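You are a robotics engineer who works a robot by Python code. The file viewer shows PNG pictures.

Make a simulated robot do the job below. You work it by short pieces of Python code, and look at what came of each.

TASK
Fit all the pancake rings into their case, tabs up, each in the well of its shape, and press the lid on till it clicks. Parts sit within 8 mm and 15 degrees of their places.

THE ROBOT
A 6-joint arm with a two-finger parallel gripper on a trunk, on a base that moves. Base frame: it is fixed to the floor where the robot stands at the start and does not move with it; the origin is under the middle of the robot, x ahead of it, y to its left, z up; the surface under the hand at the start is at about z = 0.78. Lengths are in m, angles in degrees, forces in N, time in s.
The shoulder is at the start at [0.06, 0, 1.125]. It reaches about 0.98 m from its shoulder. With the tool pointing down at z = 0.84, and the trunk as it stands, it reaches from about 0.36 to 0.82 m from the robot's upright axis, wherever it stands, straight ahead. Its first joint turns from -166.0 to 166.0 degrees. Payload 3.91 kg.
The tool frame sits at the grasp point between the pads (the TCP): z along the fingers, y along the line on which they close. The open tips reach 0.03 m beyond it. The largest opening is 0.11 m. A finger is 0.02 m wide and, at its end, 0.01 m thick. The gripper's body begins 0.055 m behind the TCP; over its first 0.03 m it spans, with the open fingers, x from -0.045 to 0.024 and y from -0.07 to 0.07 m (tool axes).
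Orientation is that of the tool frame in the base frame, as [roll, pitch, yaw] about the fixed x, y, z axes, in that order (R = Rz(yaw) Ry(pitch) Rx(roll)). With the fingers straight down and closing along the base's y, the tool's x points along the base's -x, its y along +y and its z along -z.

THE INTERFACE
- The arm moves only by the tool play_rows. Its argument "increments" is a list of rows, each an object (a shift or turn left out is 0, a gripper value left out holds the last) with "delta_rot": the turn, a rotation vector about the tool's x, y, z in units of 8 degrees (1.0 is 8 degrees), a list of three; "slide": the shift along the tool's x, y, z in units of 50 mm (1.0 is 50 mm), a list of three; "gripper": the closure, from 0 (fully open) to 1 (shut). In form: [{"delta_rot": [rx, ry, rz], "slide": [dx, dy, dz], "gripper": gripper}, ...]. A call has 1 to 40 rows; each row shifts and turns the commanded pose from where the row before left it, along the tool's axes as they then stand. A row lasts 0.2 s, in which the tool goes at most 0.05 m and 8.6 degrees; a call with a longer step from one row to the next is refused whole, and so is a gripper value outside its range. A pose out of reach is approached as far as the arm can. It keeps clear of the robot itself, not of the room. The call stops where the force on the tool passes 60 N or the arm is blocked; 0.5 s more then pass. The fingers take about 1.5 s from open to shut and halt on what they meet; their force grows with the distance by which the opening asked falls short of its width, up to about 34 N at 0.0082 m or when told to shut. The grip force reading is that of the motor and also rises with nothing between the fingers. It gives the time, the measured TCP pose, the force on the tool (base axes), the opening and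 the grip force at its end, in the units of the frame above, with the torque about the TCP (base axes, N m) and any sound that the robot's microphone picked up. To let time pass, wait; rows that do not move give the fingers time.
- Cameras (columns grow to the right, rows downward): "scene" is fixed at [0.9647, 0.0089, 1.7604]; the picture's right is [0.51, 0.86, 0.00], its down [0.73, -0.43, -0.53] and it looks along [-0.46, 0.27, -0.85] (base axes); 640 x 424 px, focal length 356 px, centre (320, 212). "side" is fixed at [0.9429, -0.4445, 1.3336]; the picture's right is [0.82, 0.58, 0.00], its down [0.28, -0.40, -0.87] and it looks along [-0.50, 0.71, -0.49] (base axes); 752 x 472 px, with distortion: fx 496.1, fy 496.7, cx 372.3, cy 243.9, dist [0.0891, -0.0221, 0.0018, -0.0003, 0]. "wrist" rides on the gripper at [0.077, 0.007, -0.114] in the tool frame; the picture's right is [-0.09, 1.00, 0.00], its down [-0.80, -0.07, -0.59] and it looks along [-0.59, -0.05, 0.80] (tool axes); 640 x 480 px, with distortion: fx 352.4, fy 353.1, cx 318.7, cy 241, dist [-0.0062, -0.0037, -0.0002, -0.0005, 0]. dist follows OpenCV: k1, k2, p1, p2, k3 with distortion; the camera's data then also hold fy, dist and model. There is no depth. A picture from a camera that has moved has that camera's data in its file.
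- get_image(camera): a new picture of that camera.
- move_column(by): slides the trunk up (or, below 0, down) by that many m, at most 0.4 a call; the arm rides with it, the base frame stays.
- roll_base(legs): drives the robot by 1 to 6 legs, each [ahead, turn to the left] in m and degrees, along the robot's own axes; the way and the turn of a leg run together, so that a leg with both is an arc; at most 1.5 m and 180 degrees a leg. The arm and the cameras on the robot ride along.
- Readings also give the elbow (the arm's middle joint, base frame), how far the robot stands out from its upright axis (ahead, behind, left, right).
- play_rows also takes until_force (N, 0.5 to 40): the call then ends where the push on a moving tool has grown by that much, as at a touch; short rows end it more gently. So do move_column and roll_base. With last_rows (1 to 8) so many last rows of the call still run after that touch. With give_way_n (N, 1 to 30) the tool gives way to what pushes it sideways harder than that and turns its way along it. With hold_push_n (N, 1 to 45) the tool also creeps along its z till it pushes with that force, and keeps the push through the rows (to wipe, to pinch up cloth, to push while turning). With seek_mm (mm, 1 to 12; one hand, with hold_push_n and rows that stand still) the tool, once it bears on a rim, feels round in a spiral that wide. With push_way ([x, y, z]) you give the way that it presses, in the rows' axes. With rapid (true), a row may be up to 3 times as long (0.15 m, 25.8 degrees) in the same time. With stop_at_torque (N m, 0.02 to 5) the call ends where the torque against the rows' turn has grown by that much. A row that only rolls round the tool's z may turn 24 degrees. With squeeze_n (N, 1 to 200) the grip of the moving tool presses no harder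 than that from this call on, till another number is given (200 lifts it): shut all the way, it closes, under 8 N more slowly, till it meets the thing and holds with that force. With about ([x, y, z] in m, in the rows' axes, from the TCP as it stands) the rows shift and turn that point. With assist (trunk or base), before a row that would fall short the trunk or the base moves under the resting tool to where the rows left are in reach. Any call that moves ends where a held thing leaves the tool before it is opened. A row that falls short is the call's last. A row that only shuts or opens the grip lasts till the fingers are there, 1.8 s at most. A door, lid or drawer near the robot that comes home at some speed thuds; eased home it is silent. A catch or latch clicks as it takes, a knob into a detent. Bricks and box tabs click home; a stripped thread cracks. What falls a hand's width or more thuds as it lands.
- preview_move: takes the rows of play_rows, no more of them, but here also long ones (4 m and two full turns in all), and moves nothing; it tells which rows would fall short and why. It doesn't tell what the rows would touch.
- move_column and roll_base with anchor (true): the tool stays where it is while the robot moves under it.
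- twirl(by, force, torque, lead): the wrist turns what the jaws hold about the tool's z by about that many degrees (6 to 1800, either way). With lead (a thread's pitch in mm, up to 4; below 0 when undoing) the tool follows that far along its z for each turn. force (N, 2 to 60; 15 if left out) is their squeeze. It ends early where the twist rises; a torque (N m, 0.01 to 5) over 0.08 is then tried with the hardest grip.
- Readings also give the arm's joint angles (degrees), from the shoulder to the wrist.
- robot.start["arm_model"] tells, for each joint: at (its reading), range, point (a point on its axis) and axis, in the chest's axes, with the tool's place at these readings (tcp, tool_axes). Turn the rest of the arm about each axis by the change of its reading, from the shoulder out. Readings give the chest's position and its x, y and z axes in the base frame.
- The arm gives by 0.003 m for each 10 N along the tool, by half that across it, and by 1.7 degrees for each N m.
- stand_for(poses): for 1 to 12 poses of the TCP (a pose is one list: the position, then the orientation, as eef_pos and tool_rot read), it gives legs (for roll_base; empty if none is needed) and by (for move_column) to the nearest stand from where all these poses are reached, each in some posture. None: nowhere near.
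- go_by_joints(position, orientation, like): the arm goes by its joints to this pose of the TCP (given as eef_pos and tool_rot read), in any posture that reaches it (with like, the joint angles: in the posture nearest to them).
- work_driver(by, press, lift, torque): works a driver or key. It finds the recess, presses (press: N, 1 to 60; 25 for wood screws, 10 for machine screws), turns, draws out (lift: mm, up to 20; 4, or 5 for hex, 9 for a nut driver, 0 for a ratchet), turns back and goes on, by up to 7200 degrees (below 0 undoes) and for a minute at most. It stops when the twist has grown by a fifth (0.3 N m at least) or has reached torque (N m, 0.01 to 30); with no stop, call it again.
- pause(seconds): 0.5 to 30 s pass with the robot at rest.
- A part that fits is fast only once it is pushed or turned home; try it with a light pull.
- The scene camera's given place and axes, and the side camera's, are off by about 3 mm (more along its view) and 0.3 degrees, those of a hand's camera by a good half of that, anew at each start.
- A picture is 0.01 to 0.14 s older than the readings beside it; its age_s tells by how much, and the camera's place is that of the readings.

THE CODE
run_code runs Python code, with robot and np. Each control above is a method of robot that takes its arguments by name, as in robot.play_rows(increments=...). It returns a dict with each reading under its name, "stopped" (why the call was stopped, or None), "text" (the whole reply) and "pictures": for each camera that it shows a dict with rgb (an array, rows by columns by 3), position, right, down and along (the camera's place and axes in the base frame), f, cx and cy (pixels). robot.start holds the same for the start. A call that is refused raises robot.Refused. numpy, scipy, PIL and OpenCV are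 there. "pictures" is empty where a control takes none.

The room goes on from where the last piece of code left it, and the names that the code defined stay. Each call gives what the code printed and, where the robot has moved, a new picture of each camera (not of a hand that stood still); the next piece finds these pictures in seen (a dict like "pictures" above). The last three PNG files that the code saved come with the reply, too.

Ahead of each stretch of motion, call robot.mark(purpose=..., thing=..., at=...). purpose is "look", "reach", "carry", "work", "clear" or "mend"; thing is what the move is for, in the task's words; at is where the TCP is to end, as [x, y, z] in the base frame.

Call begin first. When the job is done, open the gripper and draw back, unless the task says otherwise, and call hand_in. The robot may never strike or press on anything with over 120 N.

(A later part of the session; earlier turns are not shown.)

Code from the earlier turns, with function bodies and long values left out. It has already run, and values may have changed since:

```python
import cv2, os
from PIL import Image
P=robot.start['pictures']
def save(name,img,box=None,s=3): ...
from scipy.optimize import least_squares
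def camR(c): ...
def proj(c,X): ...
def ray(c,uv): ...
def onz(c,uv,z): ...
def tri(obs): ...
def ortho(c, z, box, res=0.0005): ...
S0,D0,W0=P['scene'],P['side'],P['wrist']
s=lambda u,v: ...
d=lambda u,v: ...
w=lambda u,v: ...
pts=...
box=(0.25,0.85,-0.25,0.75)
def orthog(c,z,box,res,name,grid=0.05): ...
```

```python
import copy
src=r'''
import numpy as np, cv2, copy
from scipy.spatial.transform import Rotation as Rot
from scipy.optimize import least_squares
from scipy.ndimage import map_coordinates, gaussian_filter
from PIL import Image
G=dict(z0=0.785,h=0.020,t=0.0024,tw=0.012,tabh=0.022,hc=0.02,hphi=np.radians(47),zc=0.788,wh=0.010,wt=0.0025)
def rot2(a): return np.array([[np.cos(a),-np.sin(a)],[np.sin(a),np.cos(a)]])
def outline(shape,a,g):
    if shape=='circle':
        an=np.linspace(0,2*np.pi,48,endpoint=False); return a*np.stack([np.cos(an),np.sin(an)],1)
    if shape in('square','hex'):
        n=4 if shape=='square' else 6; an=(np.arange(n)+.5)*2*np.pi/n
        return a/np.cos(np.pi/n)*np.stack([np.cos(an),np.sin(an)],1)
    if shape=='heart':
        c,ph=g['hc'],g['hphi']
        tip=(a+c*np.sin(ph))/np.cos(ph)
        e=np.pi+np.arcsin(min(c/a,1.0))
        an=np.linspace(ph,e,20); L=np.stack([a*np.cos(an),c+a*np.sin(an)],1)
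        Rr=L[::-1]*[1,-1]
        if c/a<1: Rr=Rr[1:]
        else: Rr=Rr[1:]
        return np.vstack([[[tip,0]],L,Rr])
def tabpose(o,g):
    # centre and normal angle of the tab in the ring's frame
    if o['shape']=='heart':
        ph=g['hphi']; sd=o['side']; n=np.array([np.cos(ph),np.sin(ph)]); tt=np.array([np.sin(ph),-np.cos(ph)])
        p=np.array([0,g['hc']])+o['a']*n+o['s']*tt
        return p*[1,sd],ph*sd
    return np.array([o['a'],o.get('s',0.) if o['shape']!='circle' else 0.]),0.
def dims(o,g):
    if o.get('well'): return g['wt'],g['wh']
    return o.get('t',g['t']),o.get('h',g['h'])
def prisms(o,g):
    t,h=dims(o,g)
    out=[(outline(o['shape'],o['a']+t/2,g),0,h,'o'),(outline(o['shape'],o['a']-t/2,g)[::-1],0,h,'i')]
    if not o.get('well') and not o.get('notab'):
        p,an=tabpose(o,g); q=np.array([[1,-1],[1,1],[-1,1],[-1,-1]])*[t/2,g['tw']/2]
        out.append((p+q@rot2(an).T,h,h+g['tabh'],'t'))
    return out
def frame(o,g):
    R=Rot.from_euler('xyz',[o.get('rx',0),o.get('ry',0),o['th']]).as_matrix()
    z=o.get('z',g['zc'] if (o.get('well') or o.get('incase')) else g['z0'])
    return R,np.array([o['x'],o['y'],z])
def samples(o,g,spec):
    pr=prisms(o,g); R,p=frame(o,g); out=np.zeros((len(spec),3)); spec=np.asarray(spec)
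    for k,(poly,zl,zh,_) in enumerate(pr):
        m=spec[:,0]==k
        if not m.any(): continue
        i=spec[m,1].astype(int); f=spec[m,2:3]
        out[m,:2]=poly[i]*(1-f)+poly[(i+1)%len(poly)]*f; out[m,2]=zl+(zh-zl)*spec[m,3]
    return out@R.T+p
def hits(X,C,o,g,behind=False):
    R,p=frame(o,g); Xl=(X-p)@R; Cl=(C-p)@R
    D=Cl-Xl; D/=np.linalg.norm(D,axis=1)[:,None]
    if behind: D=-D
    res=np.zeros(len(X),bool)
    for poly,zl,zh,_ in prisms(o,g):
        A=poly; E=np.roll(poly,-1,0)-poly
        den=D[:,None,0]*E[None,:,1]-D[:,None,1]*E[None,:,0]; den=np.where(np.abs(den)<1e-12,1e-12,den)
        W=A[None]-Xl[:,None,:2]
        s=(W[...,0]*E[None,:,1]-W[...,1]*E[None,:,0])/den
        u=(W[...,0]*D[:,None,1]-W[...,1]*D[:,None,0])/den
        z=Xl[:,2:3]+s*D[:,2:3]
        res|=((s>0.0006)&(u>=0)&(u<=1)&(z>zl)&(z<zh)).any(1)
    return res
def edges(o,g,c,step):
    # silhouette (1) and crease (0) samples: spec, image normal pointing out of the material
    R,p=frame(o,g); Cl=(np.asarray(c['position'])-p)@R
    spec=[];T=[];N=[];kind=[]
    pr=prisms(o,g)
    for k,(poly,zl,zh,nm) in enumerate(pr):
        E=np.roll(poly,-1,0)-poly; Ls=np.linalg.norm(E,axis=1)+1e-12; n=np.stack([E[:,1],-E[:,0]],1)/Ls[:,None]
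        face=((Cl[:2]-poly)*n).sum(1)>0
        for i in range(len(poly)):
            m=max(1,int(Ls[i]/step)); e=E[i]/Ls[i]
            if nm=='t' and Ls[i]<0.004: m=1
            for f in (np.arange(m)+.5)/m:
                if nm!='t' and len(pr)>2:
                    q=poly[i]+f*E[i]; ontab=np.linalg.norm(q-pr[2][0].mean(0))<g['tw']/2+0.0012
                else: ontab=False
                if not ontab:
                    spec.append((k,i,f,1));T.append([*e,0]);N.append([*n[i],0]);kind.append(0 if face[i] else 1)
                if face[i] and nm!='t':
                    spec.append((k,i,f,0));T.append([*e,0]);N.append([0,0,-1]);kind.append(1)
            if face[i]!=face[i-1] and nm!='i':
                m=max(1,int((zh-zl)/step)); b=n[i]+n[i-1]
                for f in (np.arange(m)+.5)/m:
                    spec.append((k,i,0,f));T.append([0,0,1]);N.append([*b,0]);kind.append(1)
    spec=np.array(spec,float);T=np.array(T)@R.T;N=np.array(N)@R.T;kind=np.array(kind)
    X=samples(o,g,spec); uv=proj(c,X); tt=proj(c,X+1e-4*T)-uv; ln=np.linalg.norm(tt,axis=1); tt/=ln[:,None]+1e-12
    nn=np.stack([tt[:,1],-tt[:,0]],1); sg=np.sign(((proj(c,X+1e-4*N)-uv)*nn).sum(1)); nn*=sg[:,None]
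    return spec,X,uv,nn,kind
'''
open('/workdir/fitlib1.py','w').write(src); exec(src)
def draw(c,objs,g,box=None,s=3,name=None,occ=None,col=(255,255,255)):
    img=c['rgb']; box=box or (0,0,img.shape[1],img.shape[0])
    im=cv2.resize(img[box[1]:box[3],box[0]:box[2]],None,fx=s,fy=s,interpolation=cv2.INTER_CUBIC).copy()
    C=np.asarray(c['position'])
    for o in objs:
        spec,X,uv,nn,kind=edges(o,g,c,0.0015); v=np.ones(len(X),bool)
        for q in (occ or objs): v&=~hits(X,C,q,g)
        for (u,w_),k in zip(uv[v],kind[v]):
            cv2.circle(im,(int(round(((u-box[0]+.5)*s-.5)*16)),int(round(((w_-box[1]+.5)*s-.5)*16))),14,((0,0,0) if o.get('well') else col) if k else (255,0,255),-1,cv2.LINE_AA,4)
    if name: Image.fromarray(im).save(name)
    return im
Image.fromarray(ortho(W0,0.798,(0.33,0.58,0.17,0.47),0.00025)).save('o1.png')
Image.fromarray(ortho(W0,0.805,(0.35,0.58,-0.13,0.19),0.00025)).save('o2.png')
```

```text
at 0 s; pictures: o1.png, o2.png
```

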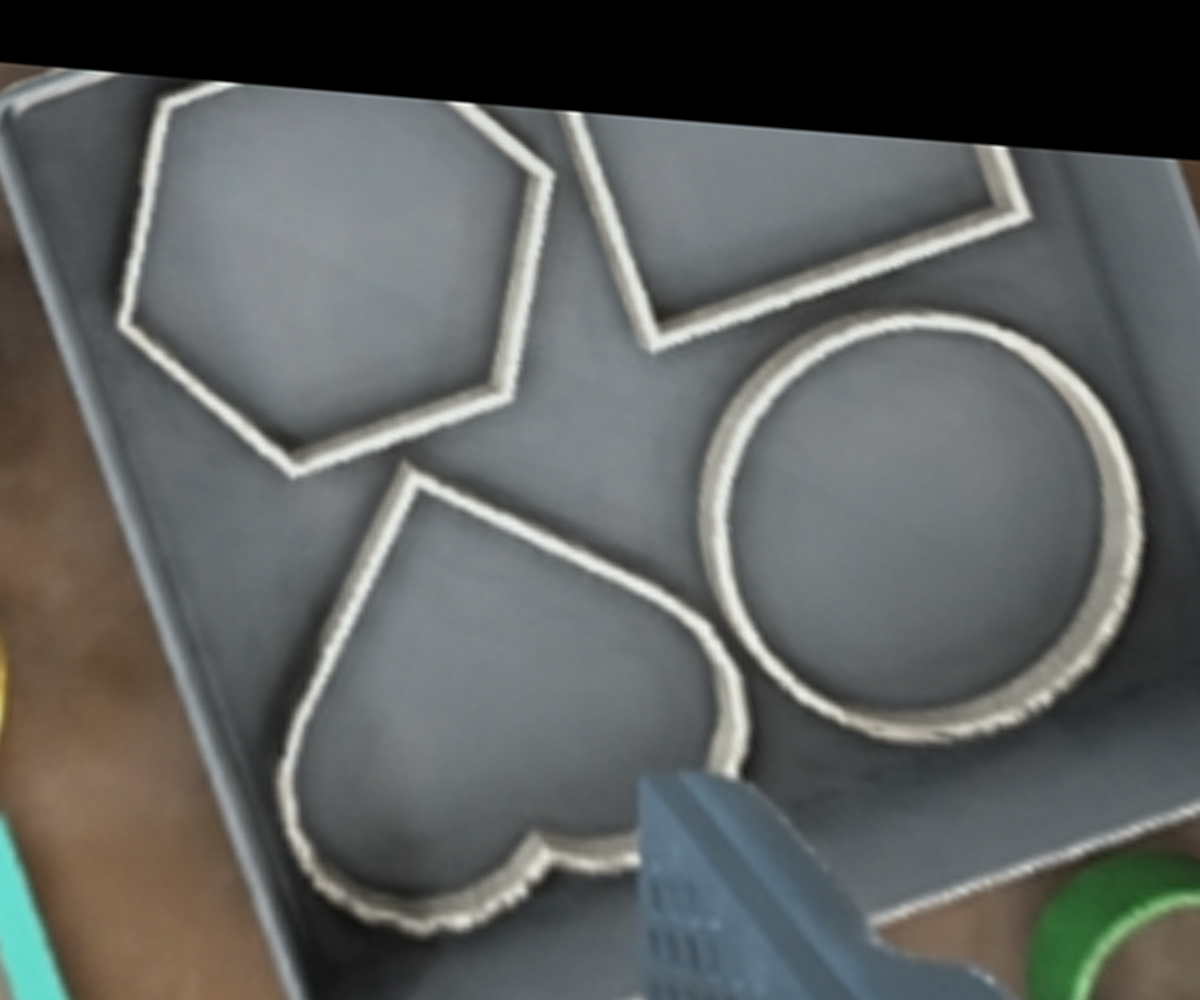

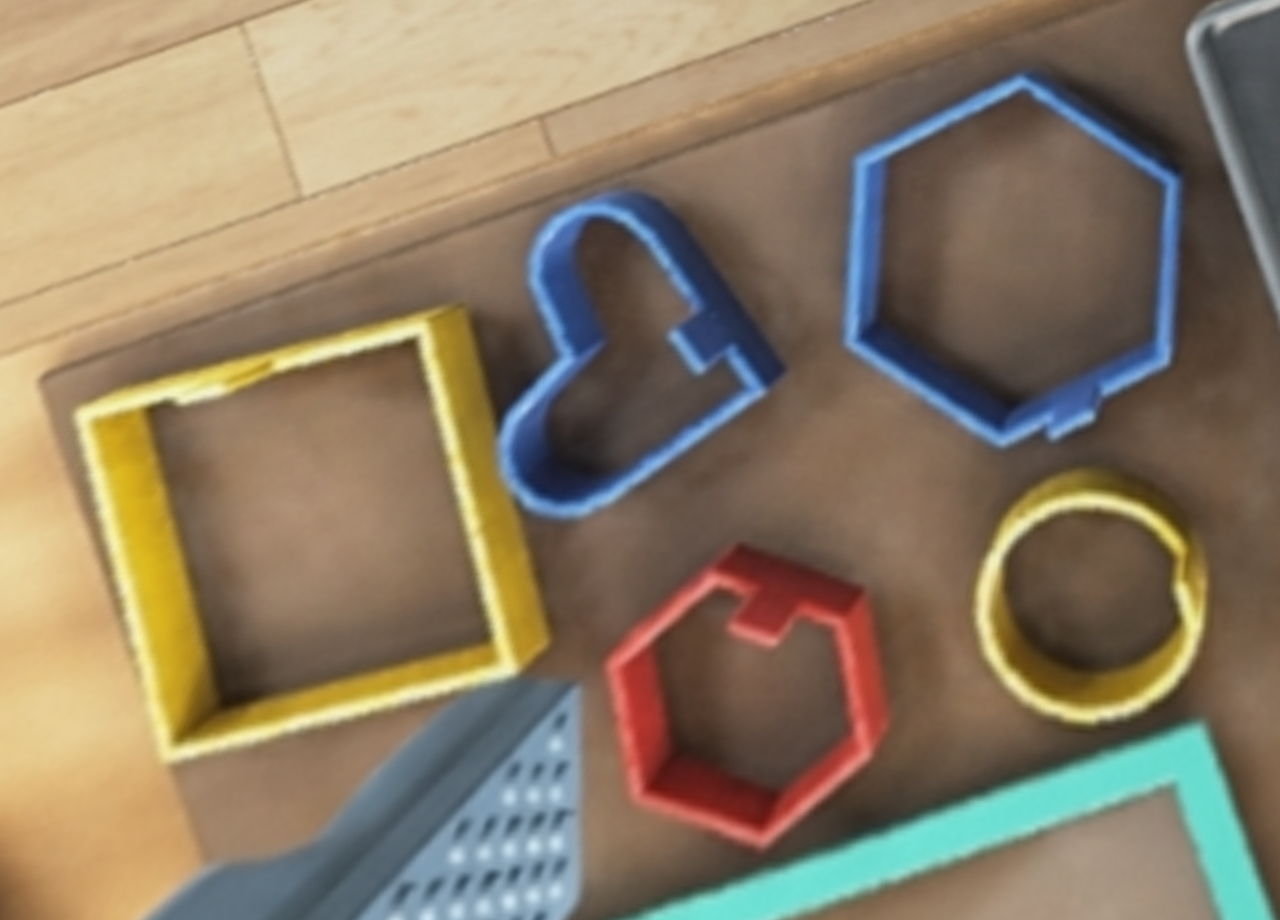

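```python
src2=r'''
def outline(shape,a,g):
    if shape=='circle':
        an=np.linspace(0,2*np.pi,48,endpoint=False); return a*np.stack([np.cos(an),np.sin(an)],1)
    if shape in('square','hex'):
        n=4 if shape=='square' else 6; an=(np.arange(n)+.5)*2*np.pi/n
        return a/np.cos(np.pi/n)*np.stack([np.cos(an),np.sin(an)],1)
    if shape=='heart':
        c,ph=g['hc'],g['hphi']
        tip=(a+c*np.sin(ph))/np.cos(ph)
        e=min(np.pi+np.arcsin(min(c/a,1.0))-0.03,g['he'])
        an=np.linspace(ph,e,18); L=np.stack([a*np.cos(an),c+a*np.sin(an)],1)
        tt=np.array([-np.sin(e),np.cos(e)]); nt=L[-1]-tt*L[-1,1]/tt[1]
        return np.vstack([[[tip,0]],L,[nt],L[::-1]*[1,-1]])
def chroma(rgb):
    rgb=np.asarray(rgb,float); s=rgb.sum(-1)+25
    return np.stack([(rgb[...,0]-rgb[...,1])/s,((rgb[...,0]+rgb[...,1])/2-rgb[...,2])/s],-1)
COL=dict(red=(190,45,45),orange=(215,110,35),yellow=(215,180,35),green=(60,140,60),blue=(60,110,200),purple=(135,60,170))
def likel(rgb,col):
    if col=='white': return rgb.sum(-1)/765.
    return -np.linalg.norm(chroma(rgb)-chroma(np.array(COL[col])),axis=-1)
def gripmask(c):
    m=np.zeros(c['rgb'].shape[:2],np.uint8)
    if 'T' not in c: return m>0
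    R,p=c['T']; w=max(c.get('width',0.11),0.0)
    for sg in(1,-1):
        for bx in (((-0.0115,0.0115),(-0.0005,0.012),(0.0,0.0315)),((-0.0125,0.0125),(-0.0005,0.018),(-0.06,0.008))):
            Pp=np.array([[x,sg*(w/2+y),z] for x in bx[0] for y in bx[1] for z in bx[2]])@R.T+p
            cv2.fillConvexPoly(m,cv2.convexHull(np.round(proj(c,Pp)).astype(np.int32)),1)
    cv2.fillConvexPoly(m,np.array([[0,345],[60,286],[585,256],[640,310],[640,480],[0,480]]),1)
    return cv2.dilate(m,np.ones((5,5),np.uint8))>0
def measure(c,o,g,scene,Rs=3.0,step=None,crease=False):
    C=np.asarray(c['position']); dist=np.linalg.norm(C-frame(o,g)[1])
    spec,X,uv,nn,kind=edges(o,g,c,step or max(0.0012,2.0*dist/c['f']))
    H,W=c['rgb'].shape[:2]
    v=(uv[:,0]>Rs+3)&(uv[:,0]<W-Rs-4)&(uv[:,1]>Rs+3)&(uv[:,1]<H-Rs-4)&(((X-C)@camR(c)[2])>0.03)
    if not crease: v&=kind==1
    if 'mask' not in c: c['mask']=gripmask(c)
    v[v]&=~c['mask'][np.round(uv[v,1]).astype(int),np.round(uv[v,0]).astype(int)]
    spec,X,uv,nn,kind=spec[v],X[v],uv[v],nn[v],kind[v]
    if len(X)==0: return None
    v=np.ones(len(X),bool)
    dd=np.linalg.norm(X-C,axis=1)[:,None]
    r1=ray(c,uv+2.0*nn); Xo=C+r1/np.linalg.norm(r1,axis=1)[:,None]*dd
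    for q in scene:
        if np.hypot(q['x']-o['x'],q['y']-o['y'])>0.25: continue
        v&=~hits(X,C,q,g); v&=~(hits(Xo,C,q,g)&(kind==1))
        if q.get('col')==o['col']: v&=~(hits(Xo,C,q,g,True)&(kind==1))
    spec,X,uv,nn,kind=spec[v],X[v],uv[v],nn[v],kind[v]
    if len(X)==0: return None
    if 'sm' not in c: c['sm']=gaussian_filter(c['rgb'].astype(float),(0.5,0.5,0))
    us=np.arange(-Rs-2,Rs+2.01,0.25); tt=np.stack([-nn[:,1],nn[:,0]],1); prof=0
    for k in(-0.8,0,0.8):
        pp=uv[:,None]+us[None,:,None]*nn[:,None]+k*tt[:,None]
        prof=prof+np.stack([map_coordinates(c['sm'][...,ch],[pp[...,1],pp[...,0]],order=1,mode='nearest') for ch in range(3)],-1)/3
    prof=gaussian_filter(prof,(0,1.5,0))
    gr=np.gradient(prof,axis=1)*4
    Lk=likel(prof,o['col'])
    if o['col']=='white': mag=-gr.mean(-1)*1.7; thr=8
    else:
        gc=gr-0.75*gr.mean(-1,keepdims=True); mag=np.linalg.norm(gc,axis=-1)*2; thr=7
        pol=np.roll(Lk,5,1)-np.roll(Lk,-5,1)
        mag=mag*np.clip(pol/0.05,0,1)
    if crease: mag=np.where(kind[:,None]==0,-gr.mean(-1)*1.7,mag)
    ispk=(mag>=np.roll(mag,1,1))&(mag>np.roll(mag,-1,1))&(np.abs(us)<=Rs)
    sc=np.where(ispk,mag*np.exp(-0.5*(us/(0.8*Rs))**2),0); j=sc.argmax(1); i=np.arange(len(j)); ok=sc[i,j]>thr
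    j=np.clip(j,1,len(us)-2); a,b,cc=mag[i,j-1],mag[i,j],mag[i,j+1]
    off=us[j]+0.25*np.clip(0.5*(a-cc)/np.minimum(a-2*b+cc,-1e-9),-1,1)
    if not ok.any(): return None
    return dict(spec=spec[ok],uv=(uv+off[:,None]*nn)[ok],n=nn[ok],w=np.clip(b[ok]/25,0.3,1),off=off[ok],kind=kind[ok],nall=len(ok))
def adjcam(c,dl):
    # dl: shift (3) and turn (3) in the camera's own axes
    R=camR(c); c2=dict(c); c2['position']=np.asarray(c['position'])+np.asarray(dl[:3])@R
    R2=Rot.from_rotvec(dl[3:]).as_matrix().T@R; c2['right'],c2['down'],c2['along']=R2; return c2
def fitobj(o,cams,g,scene,keys=('x','y','th'),Rss=(5,3,2,1.5),prior=None,wts=None):
    o0=dict(o); sc=dict(x=1e-3,y=1e-3,z=1e-3,th=0.03,a=1e-3,s=1e-3,rx=0.03,ry=0.03,t=1e-3,h=1e-3)
    for k in keys:
        if k not in o: o[k]=frame(o,g)[1][2] if k=='z' else (g[k] if k in g else 0.)
    o0=dict(o); prior=prior or {}
    for Rs in Rss:
        ms=[(c,measure(c,o,g,scene,Rs),(wts[i] if wts else 1)) for i,c in enumerate(cams)]; ms=[m for m in ms if m[1] is not None]
        if not ms: return dict(n=0)
        b={k:o[k] for k in keys}
        def f(v):
            q=dict(o); q.update({k:b[k]+v[i]*sc[k] for i,k in enumerate(keys)})
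            r=[((proj(c,samples(q,g,m['spec']))-m['uv'])*m['n']).sum(1)*m['w']*wt for c,m,wt in ms]
            r.append([(q[k]-o0[k])/prior.get(k,sc[k]*20)*0.3 for k in keys]); return np.concatenate(r)
        r=least_squares(f,np.zeros(len(keys)),loss='soft_l1' if Rs>2 else 'cauchy',f_scale=0.5)
        o.update({k:b[k]+r.x[i]*sc[k] for i,k in enumerate(keys)})
    return dict(n=len(r.fun)-len(keys),nall=sum(m['nall'] for _,m,_ in ms),rms=round(float(np.sqrt(np.mean(r.fun**2))),2))
'''
open('/workdir/fitlib2.py','w').write(src2); exec(src2)
G.update(hc=0.0228,hphi=np.radians(45),he=np.radians(214),h=0.021,z0=0.784,zc=0.787)
rd=np.radians
def mk(col,shape,x,y,th,a,**k): return dict(col=col,shape=shape,x=x,y=y,th=rd(th),a=a,**k)
O={}
O['sq1']=mk('yellow','square',0.4835,-0.0550,195,0.0445,s=0.0)
O['sq2']=mk('orange','square',0.508,0.671,207,0.040,s=0.0)
O['sq3']=mk('red','square',0.214,0.688,220,0.035,s=0.0)
O['sq4']=mk('purple','square',0.605,0.372,232,0.030,s=0.0)
O['hx1']=mk('green','hex',0.345,0.729,-40,0.0455,s=0.0)
O['hx2']=mk('blue','hex',0.415,0.124,28,0.0395,s=0.0)
O['hx3']=mk('purple','hex',0.548,0.564,95,0.035,s=0.0)
O['hx4']=mk('red','hex',0.527,0.054,158,0.030,s=0.0)
O['ci1']=mk('red','circle',0.470,0.780,190,0.049)
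O['ci2']=mk('purple','circle',0.293,0.476,-80,0.044)
O['ci3']=mk('blue','circle',0.637,0.285,-28,0.038)
O['ci4']=mk('green','circle',0.576,0.456,35,0.032)
O['ci5']=mk('yellow','circle',0.502,0.142,108,0.0275)
O['he1']=mk('orange','heart',0.441,0.537,-125,0.033,side=1,s=0.02)
O['he2']=mk('yellow','heart',0.243,0.594,-48,0.028,side=1,s=0.01)
O['he3']=mk('green','heart',0.362,0.624,7,0.023,side=1,s=0.02)
O['he4']=mk('blue','heart',0.4395,0.017,80,0.018,side=1,s=0.02)
Wl={}
Wl['square']=mk('white','square',0.356,0.366,20,0.0495,well=1)
Wl['hex']=mk('white','hex',0.393,0.254,20,0.0475,well=1)
Wl['circle']=mk('white','circle',0.461,0.402,0,0.051,well=1)
Wl['heart']=mk('white','heart',0.516,0.298,200,0.037,well=1)
CASE=mk('white','square',0.426,0.322,20,0.119,notab=1,z=0.784,h=0.055,t=0.003)
def toolT(r): return Rot.from_euler('xyz',r['tool_rot'],degrees=True).as_matrix(),np.array(r['eef_pos'],float)
W0['T']=toolT(robot.start); W0['width']=0.11
SC=list(O.values())+list(Wl.values())+[CASE]
draw(S0,SC,G,(180,100,470,310),5,'a.png'); draw(D0,SC,G,(210,155,530,400),5,'b.png'); draw(W0,SC,G,(40,0,640,290),2.5,'c.png')
print(type(robot.start['eef_pos']),robot.start['eef_pos'],robot.start['tool_rot'])
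```

```text
<class 'list'> [0.4089, 0.1805, 1.0942] [-179.9, 0.1, 180.0]
at 0 s; pictures: a.png, b.png, c.png
```

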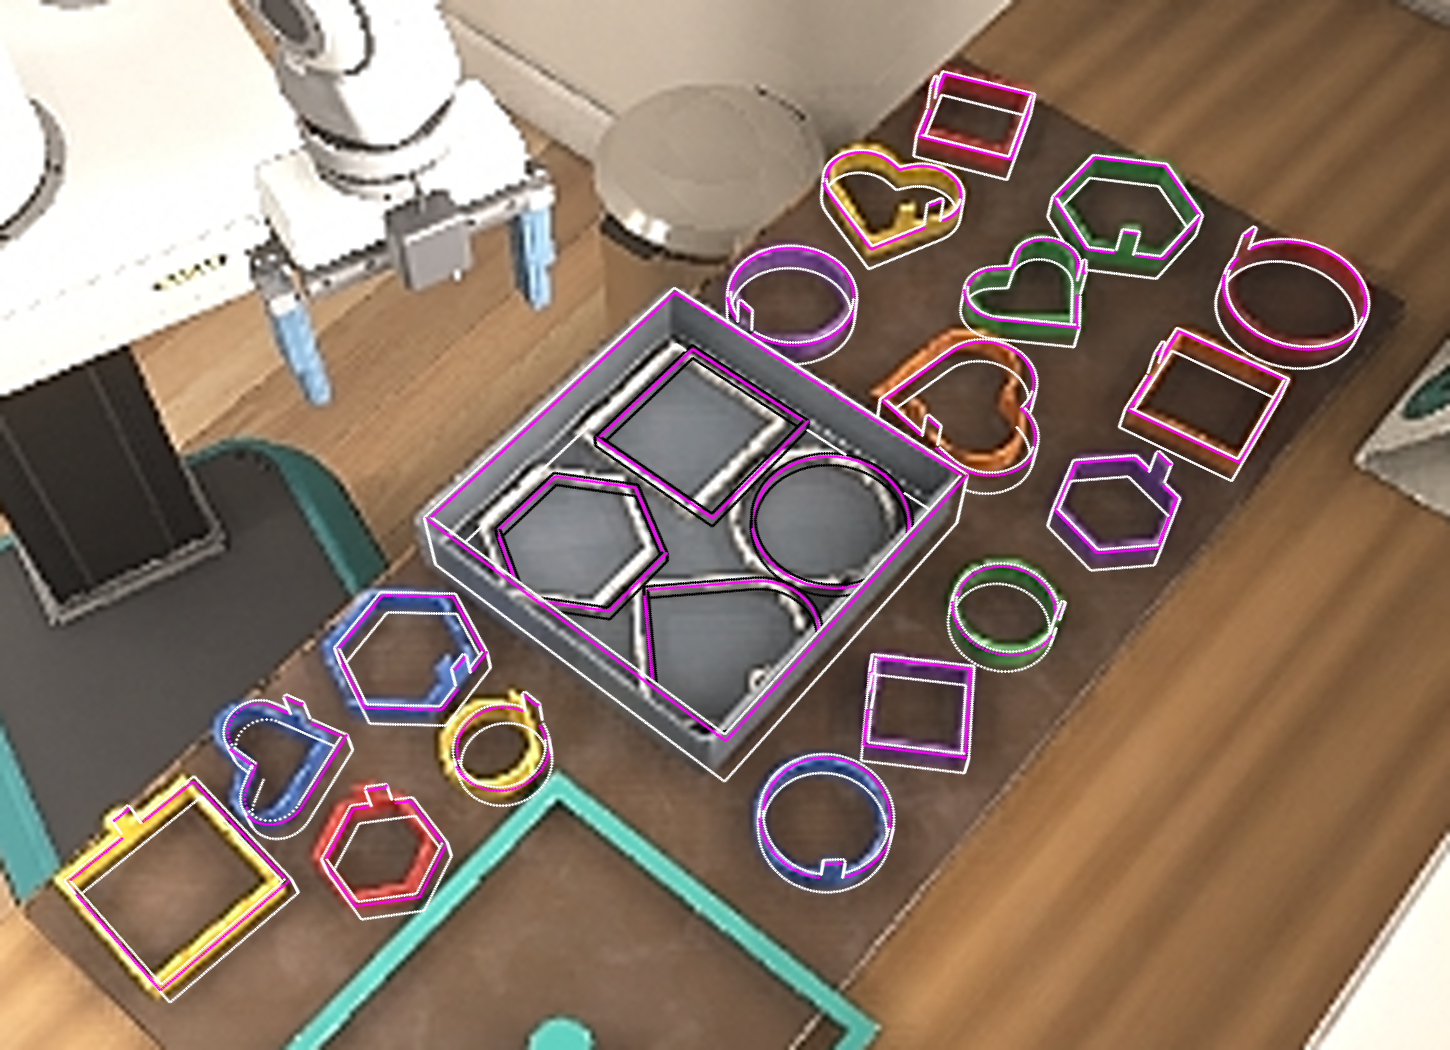

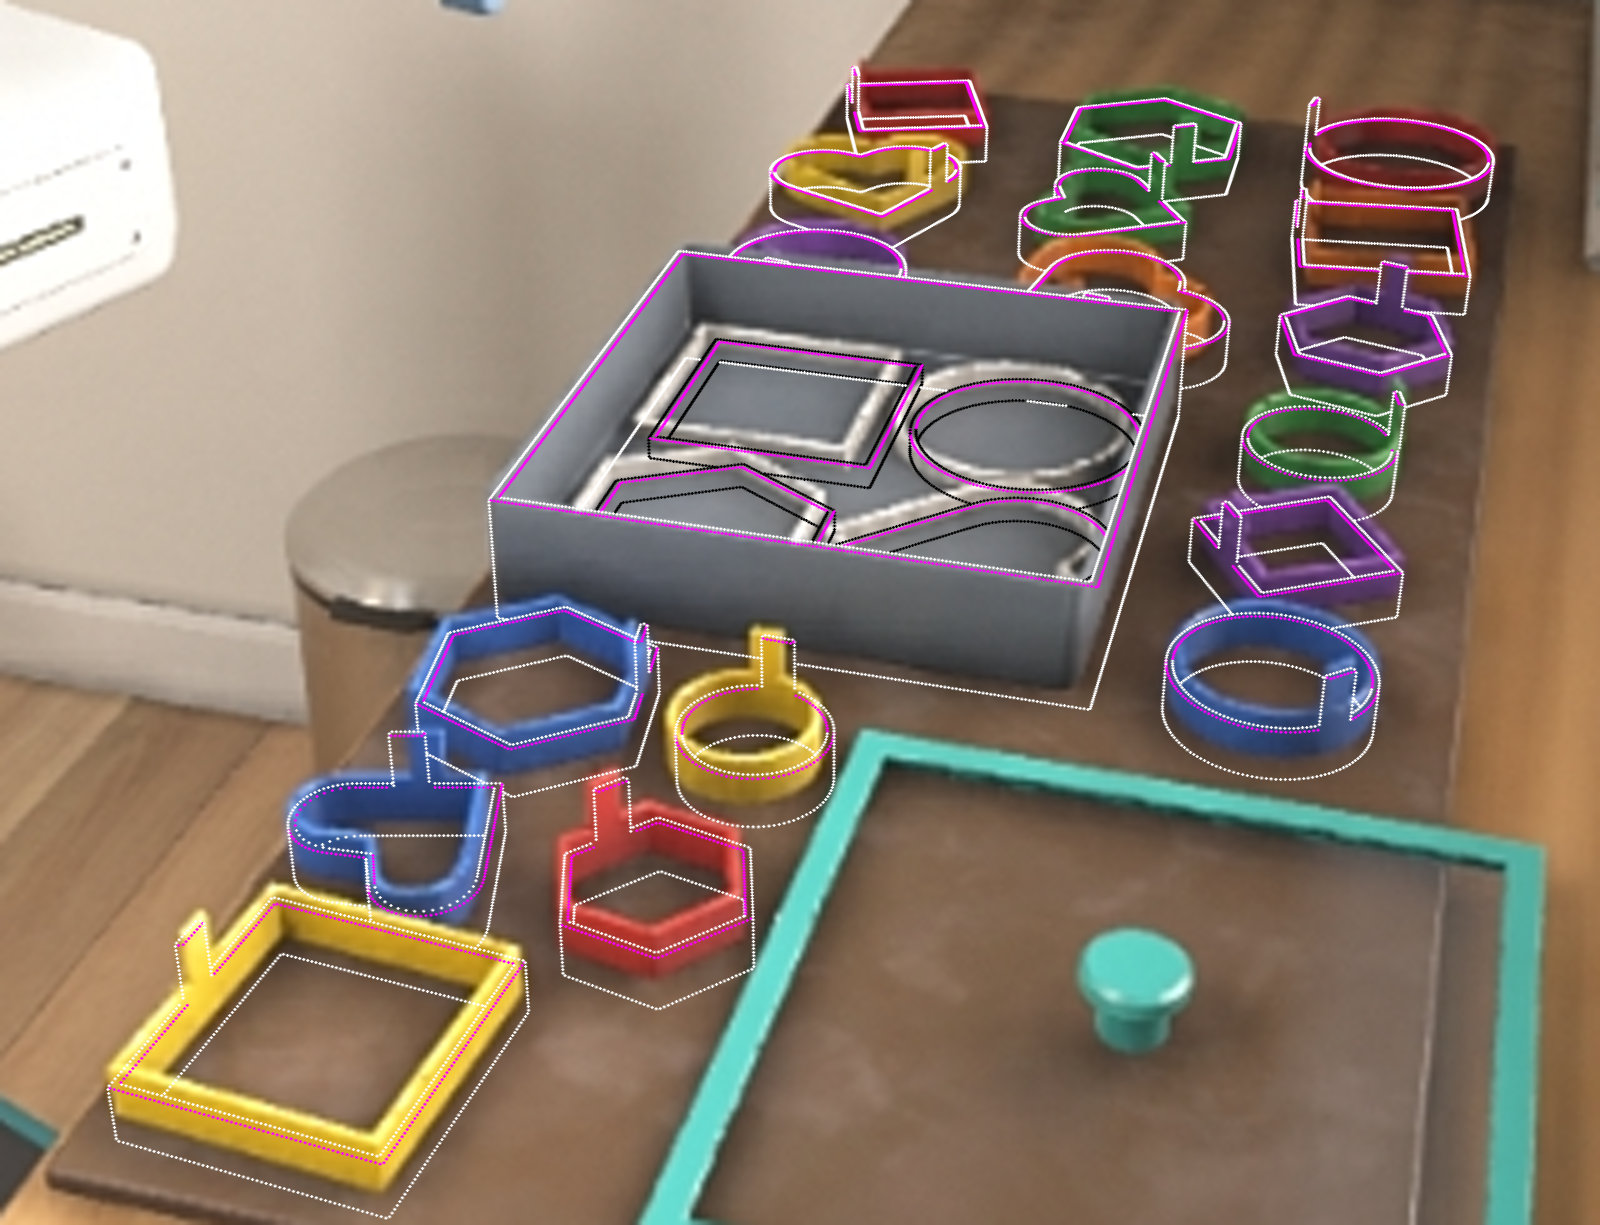

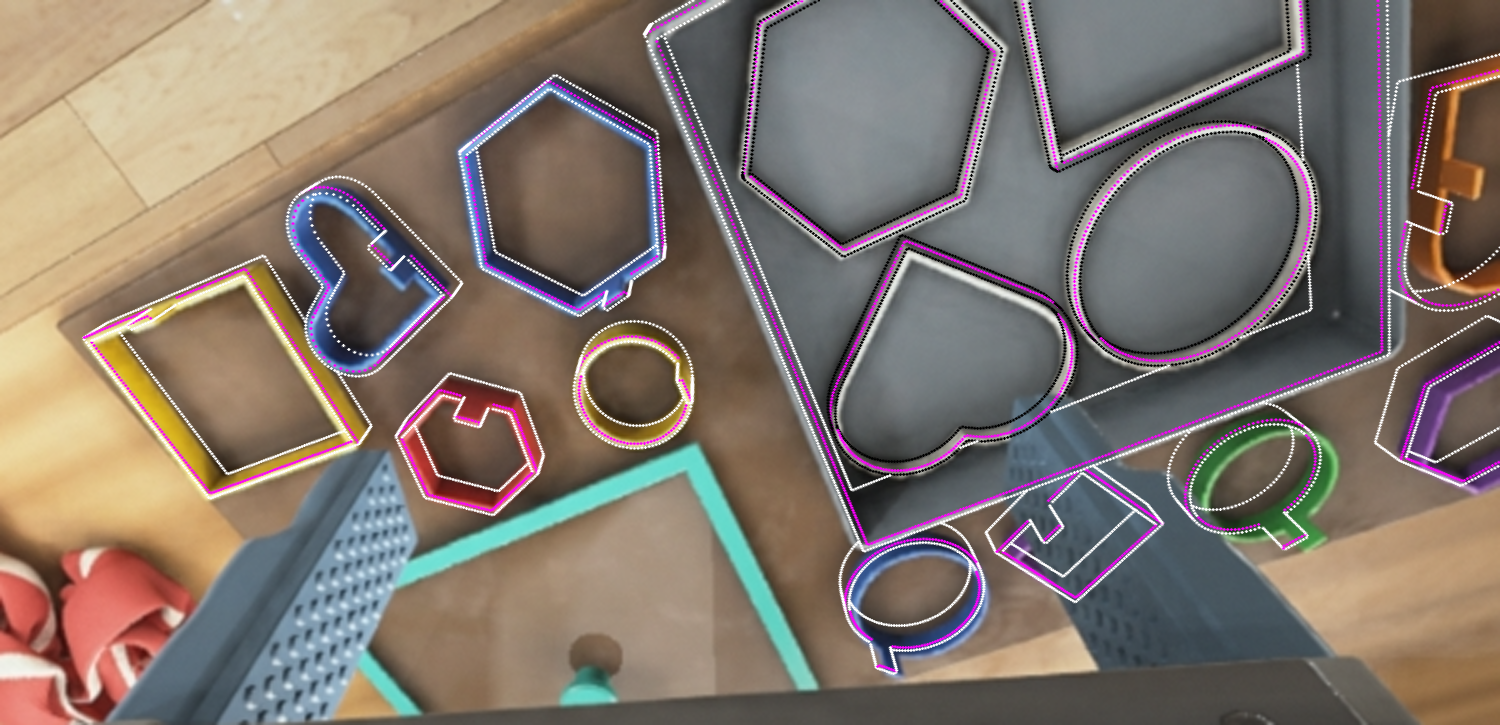

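```python
src3=r'''
from scipy.sparse import lil_matrix
SCL=dict(x=1e-3,y=1e-3,z=1e-3,th=0.03,a=1e-3,s=1e-3,rx=0.03,ry=0.03,t=1e-3,h=1e-3,z0=1e-3,tw=1e-3,tabh=1e-3,hc=1e-3,hphi=0.02,he=0.05,zc=1e-3,wh=1e-3,wt=1e-3)
CAL=dict(scene=np.zeros(6),side=np.zeros(6),wrist=np.zeros(6))
CSIG=dict(scene=np.array([.003,.003,.005,.005,.005,.005]),side=np.array([.003,.003,.005,.005,.005,.005]),wrist=np.array([.0017,.0017,.002,.003,.003,.003]))
def cal(c):
    if 'mask' not in c: c['mask']=gripmask(c)
    if 'sm' not in c: c['sm']=gaussian_filter(c['rgb'].astype(float),(0.5,0.5,0))
    return adjcam(c,CAL[c['name']])
def bundle(views,objkeys,gkeys,camkeys,Rs,g,wt=None,verbose=True):
    # views: (cam, objects to measure, scene); objkeys: list of (object, keys)
    ms=[]
    for c,objs,scene in views:
        cc=cal(c)
        for o in objs:
            m=measure(cc,o,g,scene,Rs)
            if m is not None and len(m['w'])>5: ms.append((c,o,m))
    par=[('g',k) for k in gkeys]+[('c',k,i) for k in camkeys for i in range(6)]+[('o',o,k) for o,ks in objkeys for k in ks]
    def get(p): return g[p[1]] if p[0]=='g' else CAL[p[1]][p[2]] if p[0]=='c' else p[1][p[2]]
    def put(p,v):
        if p[0]=='g': g[p[1]]=v
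        elif p[0]=='c': CAL[p[1]][p[2]]=v
        else: p[1][p[2]]=v
    sc=np.array([SCL[p[1]] if p[0]=='g' else CSIG[p[1]][p[2]] if p[0]=='c' else SCL[p[2]] for p in par])
    def res(e):
        c,o,m=e; return ((proj(adjcam(c,CAL[c['name']]),samples(o,g,m['spec']))-m['uv'])*m['n']).sum(1)*m['w']*(wt or {}).get(c['name'],1)
    for it in range(4):
        A=np.zeros((len(par),)*2); b=np.zeros(len(par)); allr={}
        for e in ms:
            r=res(e); idx=[i for i,p in enumerate(par) if p[0]=='g' or (p[0]=='c' and p[1]==e[0]['name']) or (p[0]=='o' and p[1] is e[1])]
            J=np.zeros((len(r),len(idx)))
            for j,i in enumerate(idx):
                v=get(par[i]); put(par[i],v+sc[i]*1e-2); J[:,j]=(res(e)-r)/1e-2; put(par[i],v)
            w=1/(1+(r/(0.25*Rs))**2)*min(1,60/len(r))**.5*0.5
            A[np.ix_(idx,idx)]+=J.T@(J*w[:,None]); b[idx]+=J.T@(r*w); allr.setdefault(e[0]['name'],[]).append(r)
        for i,p in enumerate(par):
            if p[0]=='c': A[i,i]+=1; b[i]+=get(p)/sc[i]
            else: A[i,i]+=0.05
        dx=-np.linalg.solve(A,b)
        for i,p in enumerate(par): put(p,get(p)+dx[i]*sc[i])
    if verbose: print(Rs,{k:(len(np.concatenate(v)),round(float(np.median(np.abs(np.concatenate(v)))),2)) for k,v in allr.items()})
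    return par,np.sqrt(np.diag(np.linalg.inv(A)))*sc
def show(o): return ' '.join('%s=%s'%(k,('%.1f'%np.degrees(v) if k in('th','rx','ry','hphi','he') else '%.4f'%v) if isinstance(v,float) else v) for k,v in o.items() if k not in('well','shape'))
'''
open('/workdir/fitlib3.py','w').write(src3); exec(src3)
S0['name']='scene';D0['name']='side';W0['name']='wrist'
G.update(h=0.017,z0=0.792,zc=0.796,wh=0.009,tabh=0.021)
CASE.update(z=0.792,h=0.050,x=0.425,y=0.321)
for k in ['sq1','hx2','hx4','ci5','he4']: O[k]['x']-=0.002; O[k]['y']-=0.002
O['he4']['s']=0.028; O['he4']['y']-=0.002; O['he2']['s']=0.025; O['he1']['x']-=0.005; O['he1']['y']-=0.004;O['he1']['s']=0.03
for w_ in Wl.values(): w_['x']-=0.002; w_['y']-=0.003
Wl['heart']['x']+=0.003
CAL['scene'][:]=[0.004,0,0,0,0,0]
rings=list(O.values()); wells=list(Wl.values())
views=[(c,rings+wells,SC) for c in (S0,D0,W0)]
ok=lambda full:[(o,['x','y','th']+(['a'] if full else [])+(['s'] if full and o['shape']!='circle' else [])) for o in rings]+[(o,['x','y']+(['a'] if full else [])+(['th'] if o['shape']!='circle' else [])) for o in wells]
for Rs in(4,3,3): bundle(views,ok(0),['z0','zc'],['scene','side'],Rs,G)
for Rs in(3,2,2,1.5,1.5): bundle(views,ok(1),['z0','zc','h','wh','tabh','hc'],['scene','side','wrist'],Rs,G)
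print(show(G)); print({k:np.round(v,4) for k,v in CAL.items()})
for k,o in {**O,**Wl}.items(): print(k,show(o))
draw(cal(S0),SC,G,(180,100,470,310),5,'a.png'); draw(cal(D0),SC,G,(210,155,530,400),5,'b.png'); draw(cal(W0),SC,G,(40,0,640,290),2.5,'c.png');
```

```text
4 {'scene': (1776, 0.42), 'side': (1744, 0.46), 'wrist': (1612, 0.55)}
3 {'scene': (1793, 0.39), 'side': (1755, 0.44), 'wrist': (1788, 0.54)}
3 {'scene': (1784, 0.39), 'side': (1753, 0.43), 'wrist': (1809, 0.53)}
3 {'scene': (1784, 0.22), 'side': (1754, 0.21), 'wrist': (1809, 0.37)}
2 {'scene': (1769, 0.2), 'side': (1698, 0.15), 'wrist': (1771, 0.28)}
2 {'scene': (1755, 0.19), 'side': (1640, 0.14), 'wrist': (1764, 0.24)}
1.5 {'scene': (1743, 0.19), 'side': (1624, 0.14), 'wrist': (1703, 0.19)}
1.5 {'scene': (1748, 0.18), 'side': (1631, 0.14), 'wrist': (1693, 0.18)}
z0=0.7923 h=0.0200 t=0.0024 tw=0.0120 tabh=0.0187 hc=0.0225 hphi=45.0 zc=0.7978 wh=0.0106 wt=0.0025 he=214.0
{'scene': array([ 0.0013, -0.    ,  0.0009,  0.0015,  0.0038,  0.0019]), 'side': array([ 0.0004, -0.001 , -0.0006, -0.0009,  0.001 ,  0.0014]), 'wrist': array([-0.0003, -0.0003,  0.0001,  0.0002, -0.0011, -0.0017])}
sq1 col=yellow x=0.4827 y=-0.0538 th=194.0 a=0.0436 s=-0.0017
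sq2 col=orange x=0.5116 y=0.6764 th=206.6 a=0.0390 s=0.0017
sq3 col=red x=0.2145 y=0.6943 th=218.8 a=0.0336 s=-0.0004
sq4 col=purple x=0.6070 y=0.3758 th=230.8 a=0.0285 s=0.0016
hx1 col=green x=0.3478 y=0.7351 th=-40.5 a=0.0433 s=0.0004
hx2 col=blue x=0.4136 y=0.1227 th=26.4 a=0.0384 s=-0.0001
hx3 col=purple x=0.5505 y=0.5679 th=93.1 a=0.0336 s=0.0002
hx4 col=red x=0.5238 y=0.0556 th=160.2 a=0.0286 s=-0.0000
ci1 col=red x=0.4736 y=0.7849 th=201.9 a=0.0464
ci2 col=purple x=0.2958 y=0.4790 th=-109.9 a=0.0413
ci3 col=blue x=0.6386 y=0.2862 th=-26.9 a=0.0364
ci4 col=green x=0.5773 y=0.4608 th=40.8 a=0.0314
ci5 col=yellow x=0.4985 y=0.1411 th=106.1 a=0.0263
he1 col=orange x=0.4317 y=0.5388 th=-117.0 a=0.0308 side=1 s=0.0324
he2 col=yellow x=0.2464 y=0.6022 th=-53.2 a=0.0251 side=1 s=0.0318
he3 col=green x=0.3665 y=0.6271 th=13.1 a=0.0206 side=1 s=0.0296
he4 col=blue x=0.4380 y=0.0169 th=80.1 a=0.0152 side=1 s=0.0292
square col=white x=0.3523 y=0.3601 th=19.4 a=0.0474
hex col=white x=0.3907 y=0.2513 th=19.7 a=0.0475
circle col=white x=0.4582 y=0.3954 th=0.0 a=0.0505
heart col=white x=0.5136 y=0.2944 th=199.7 a=0.0343
at 0 s; pictures: a.png, b.png, c.png
```

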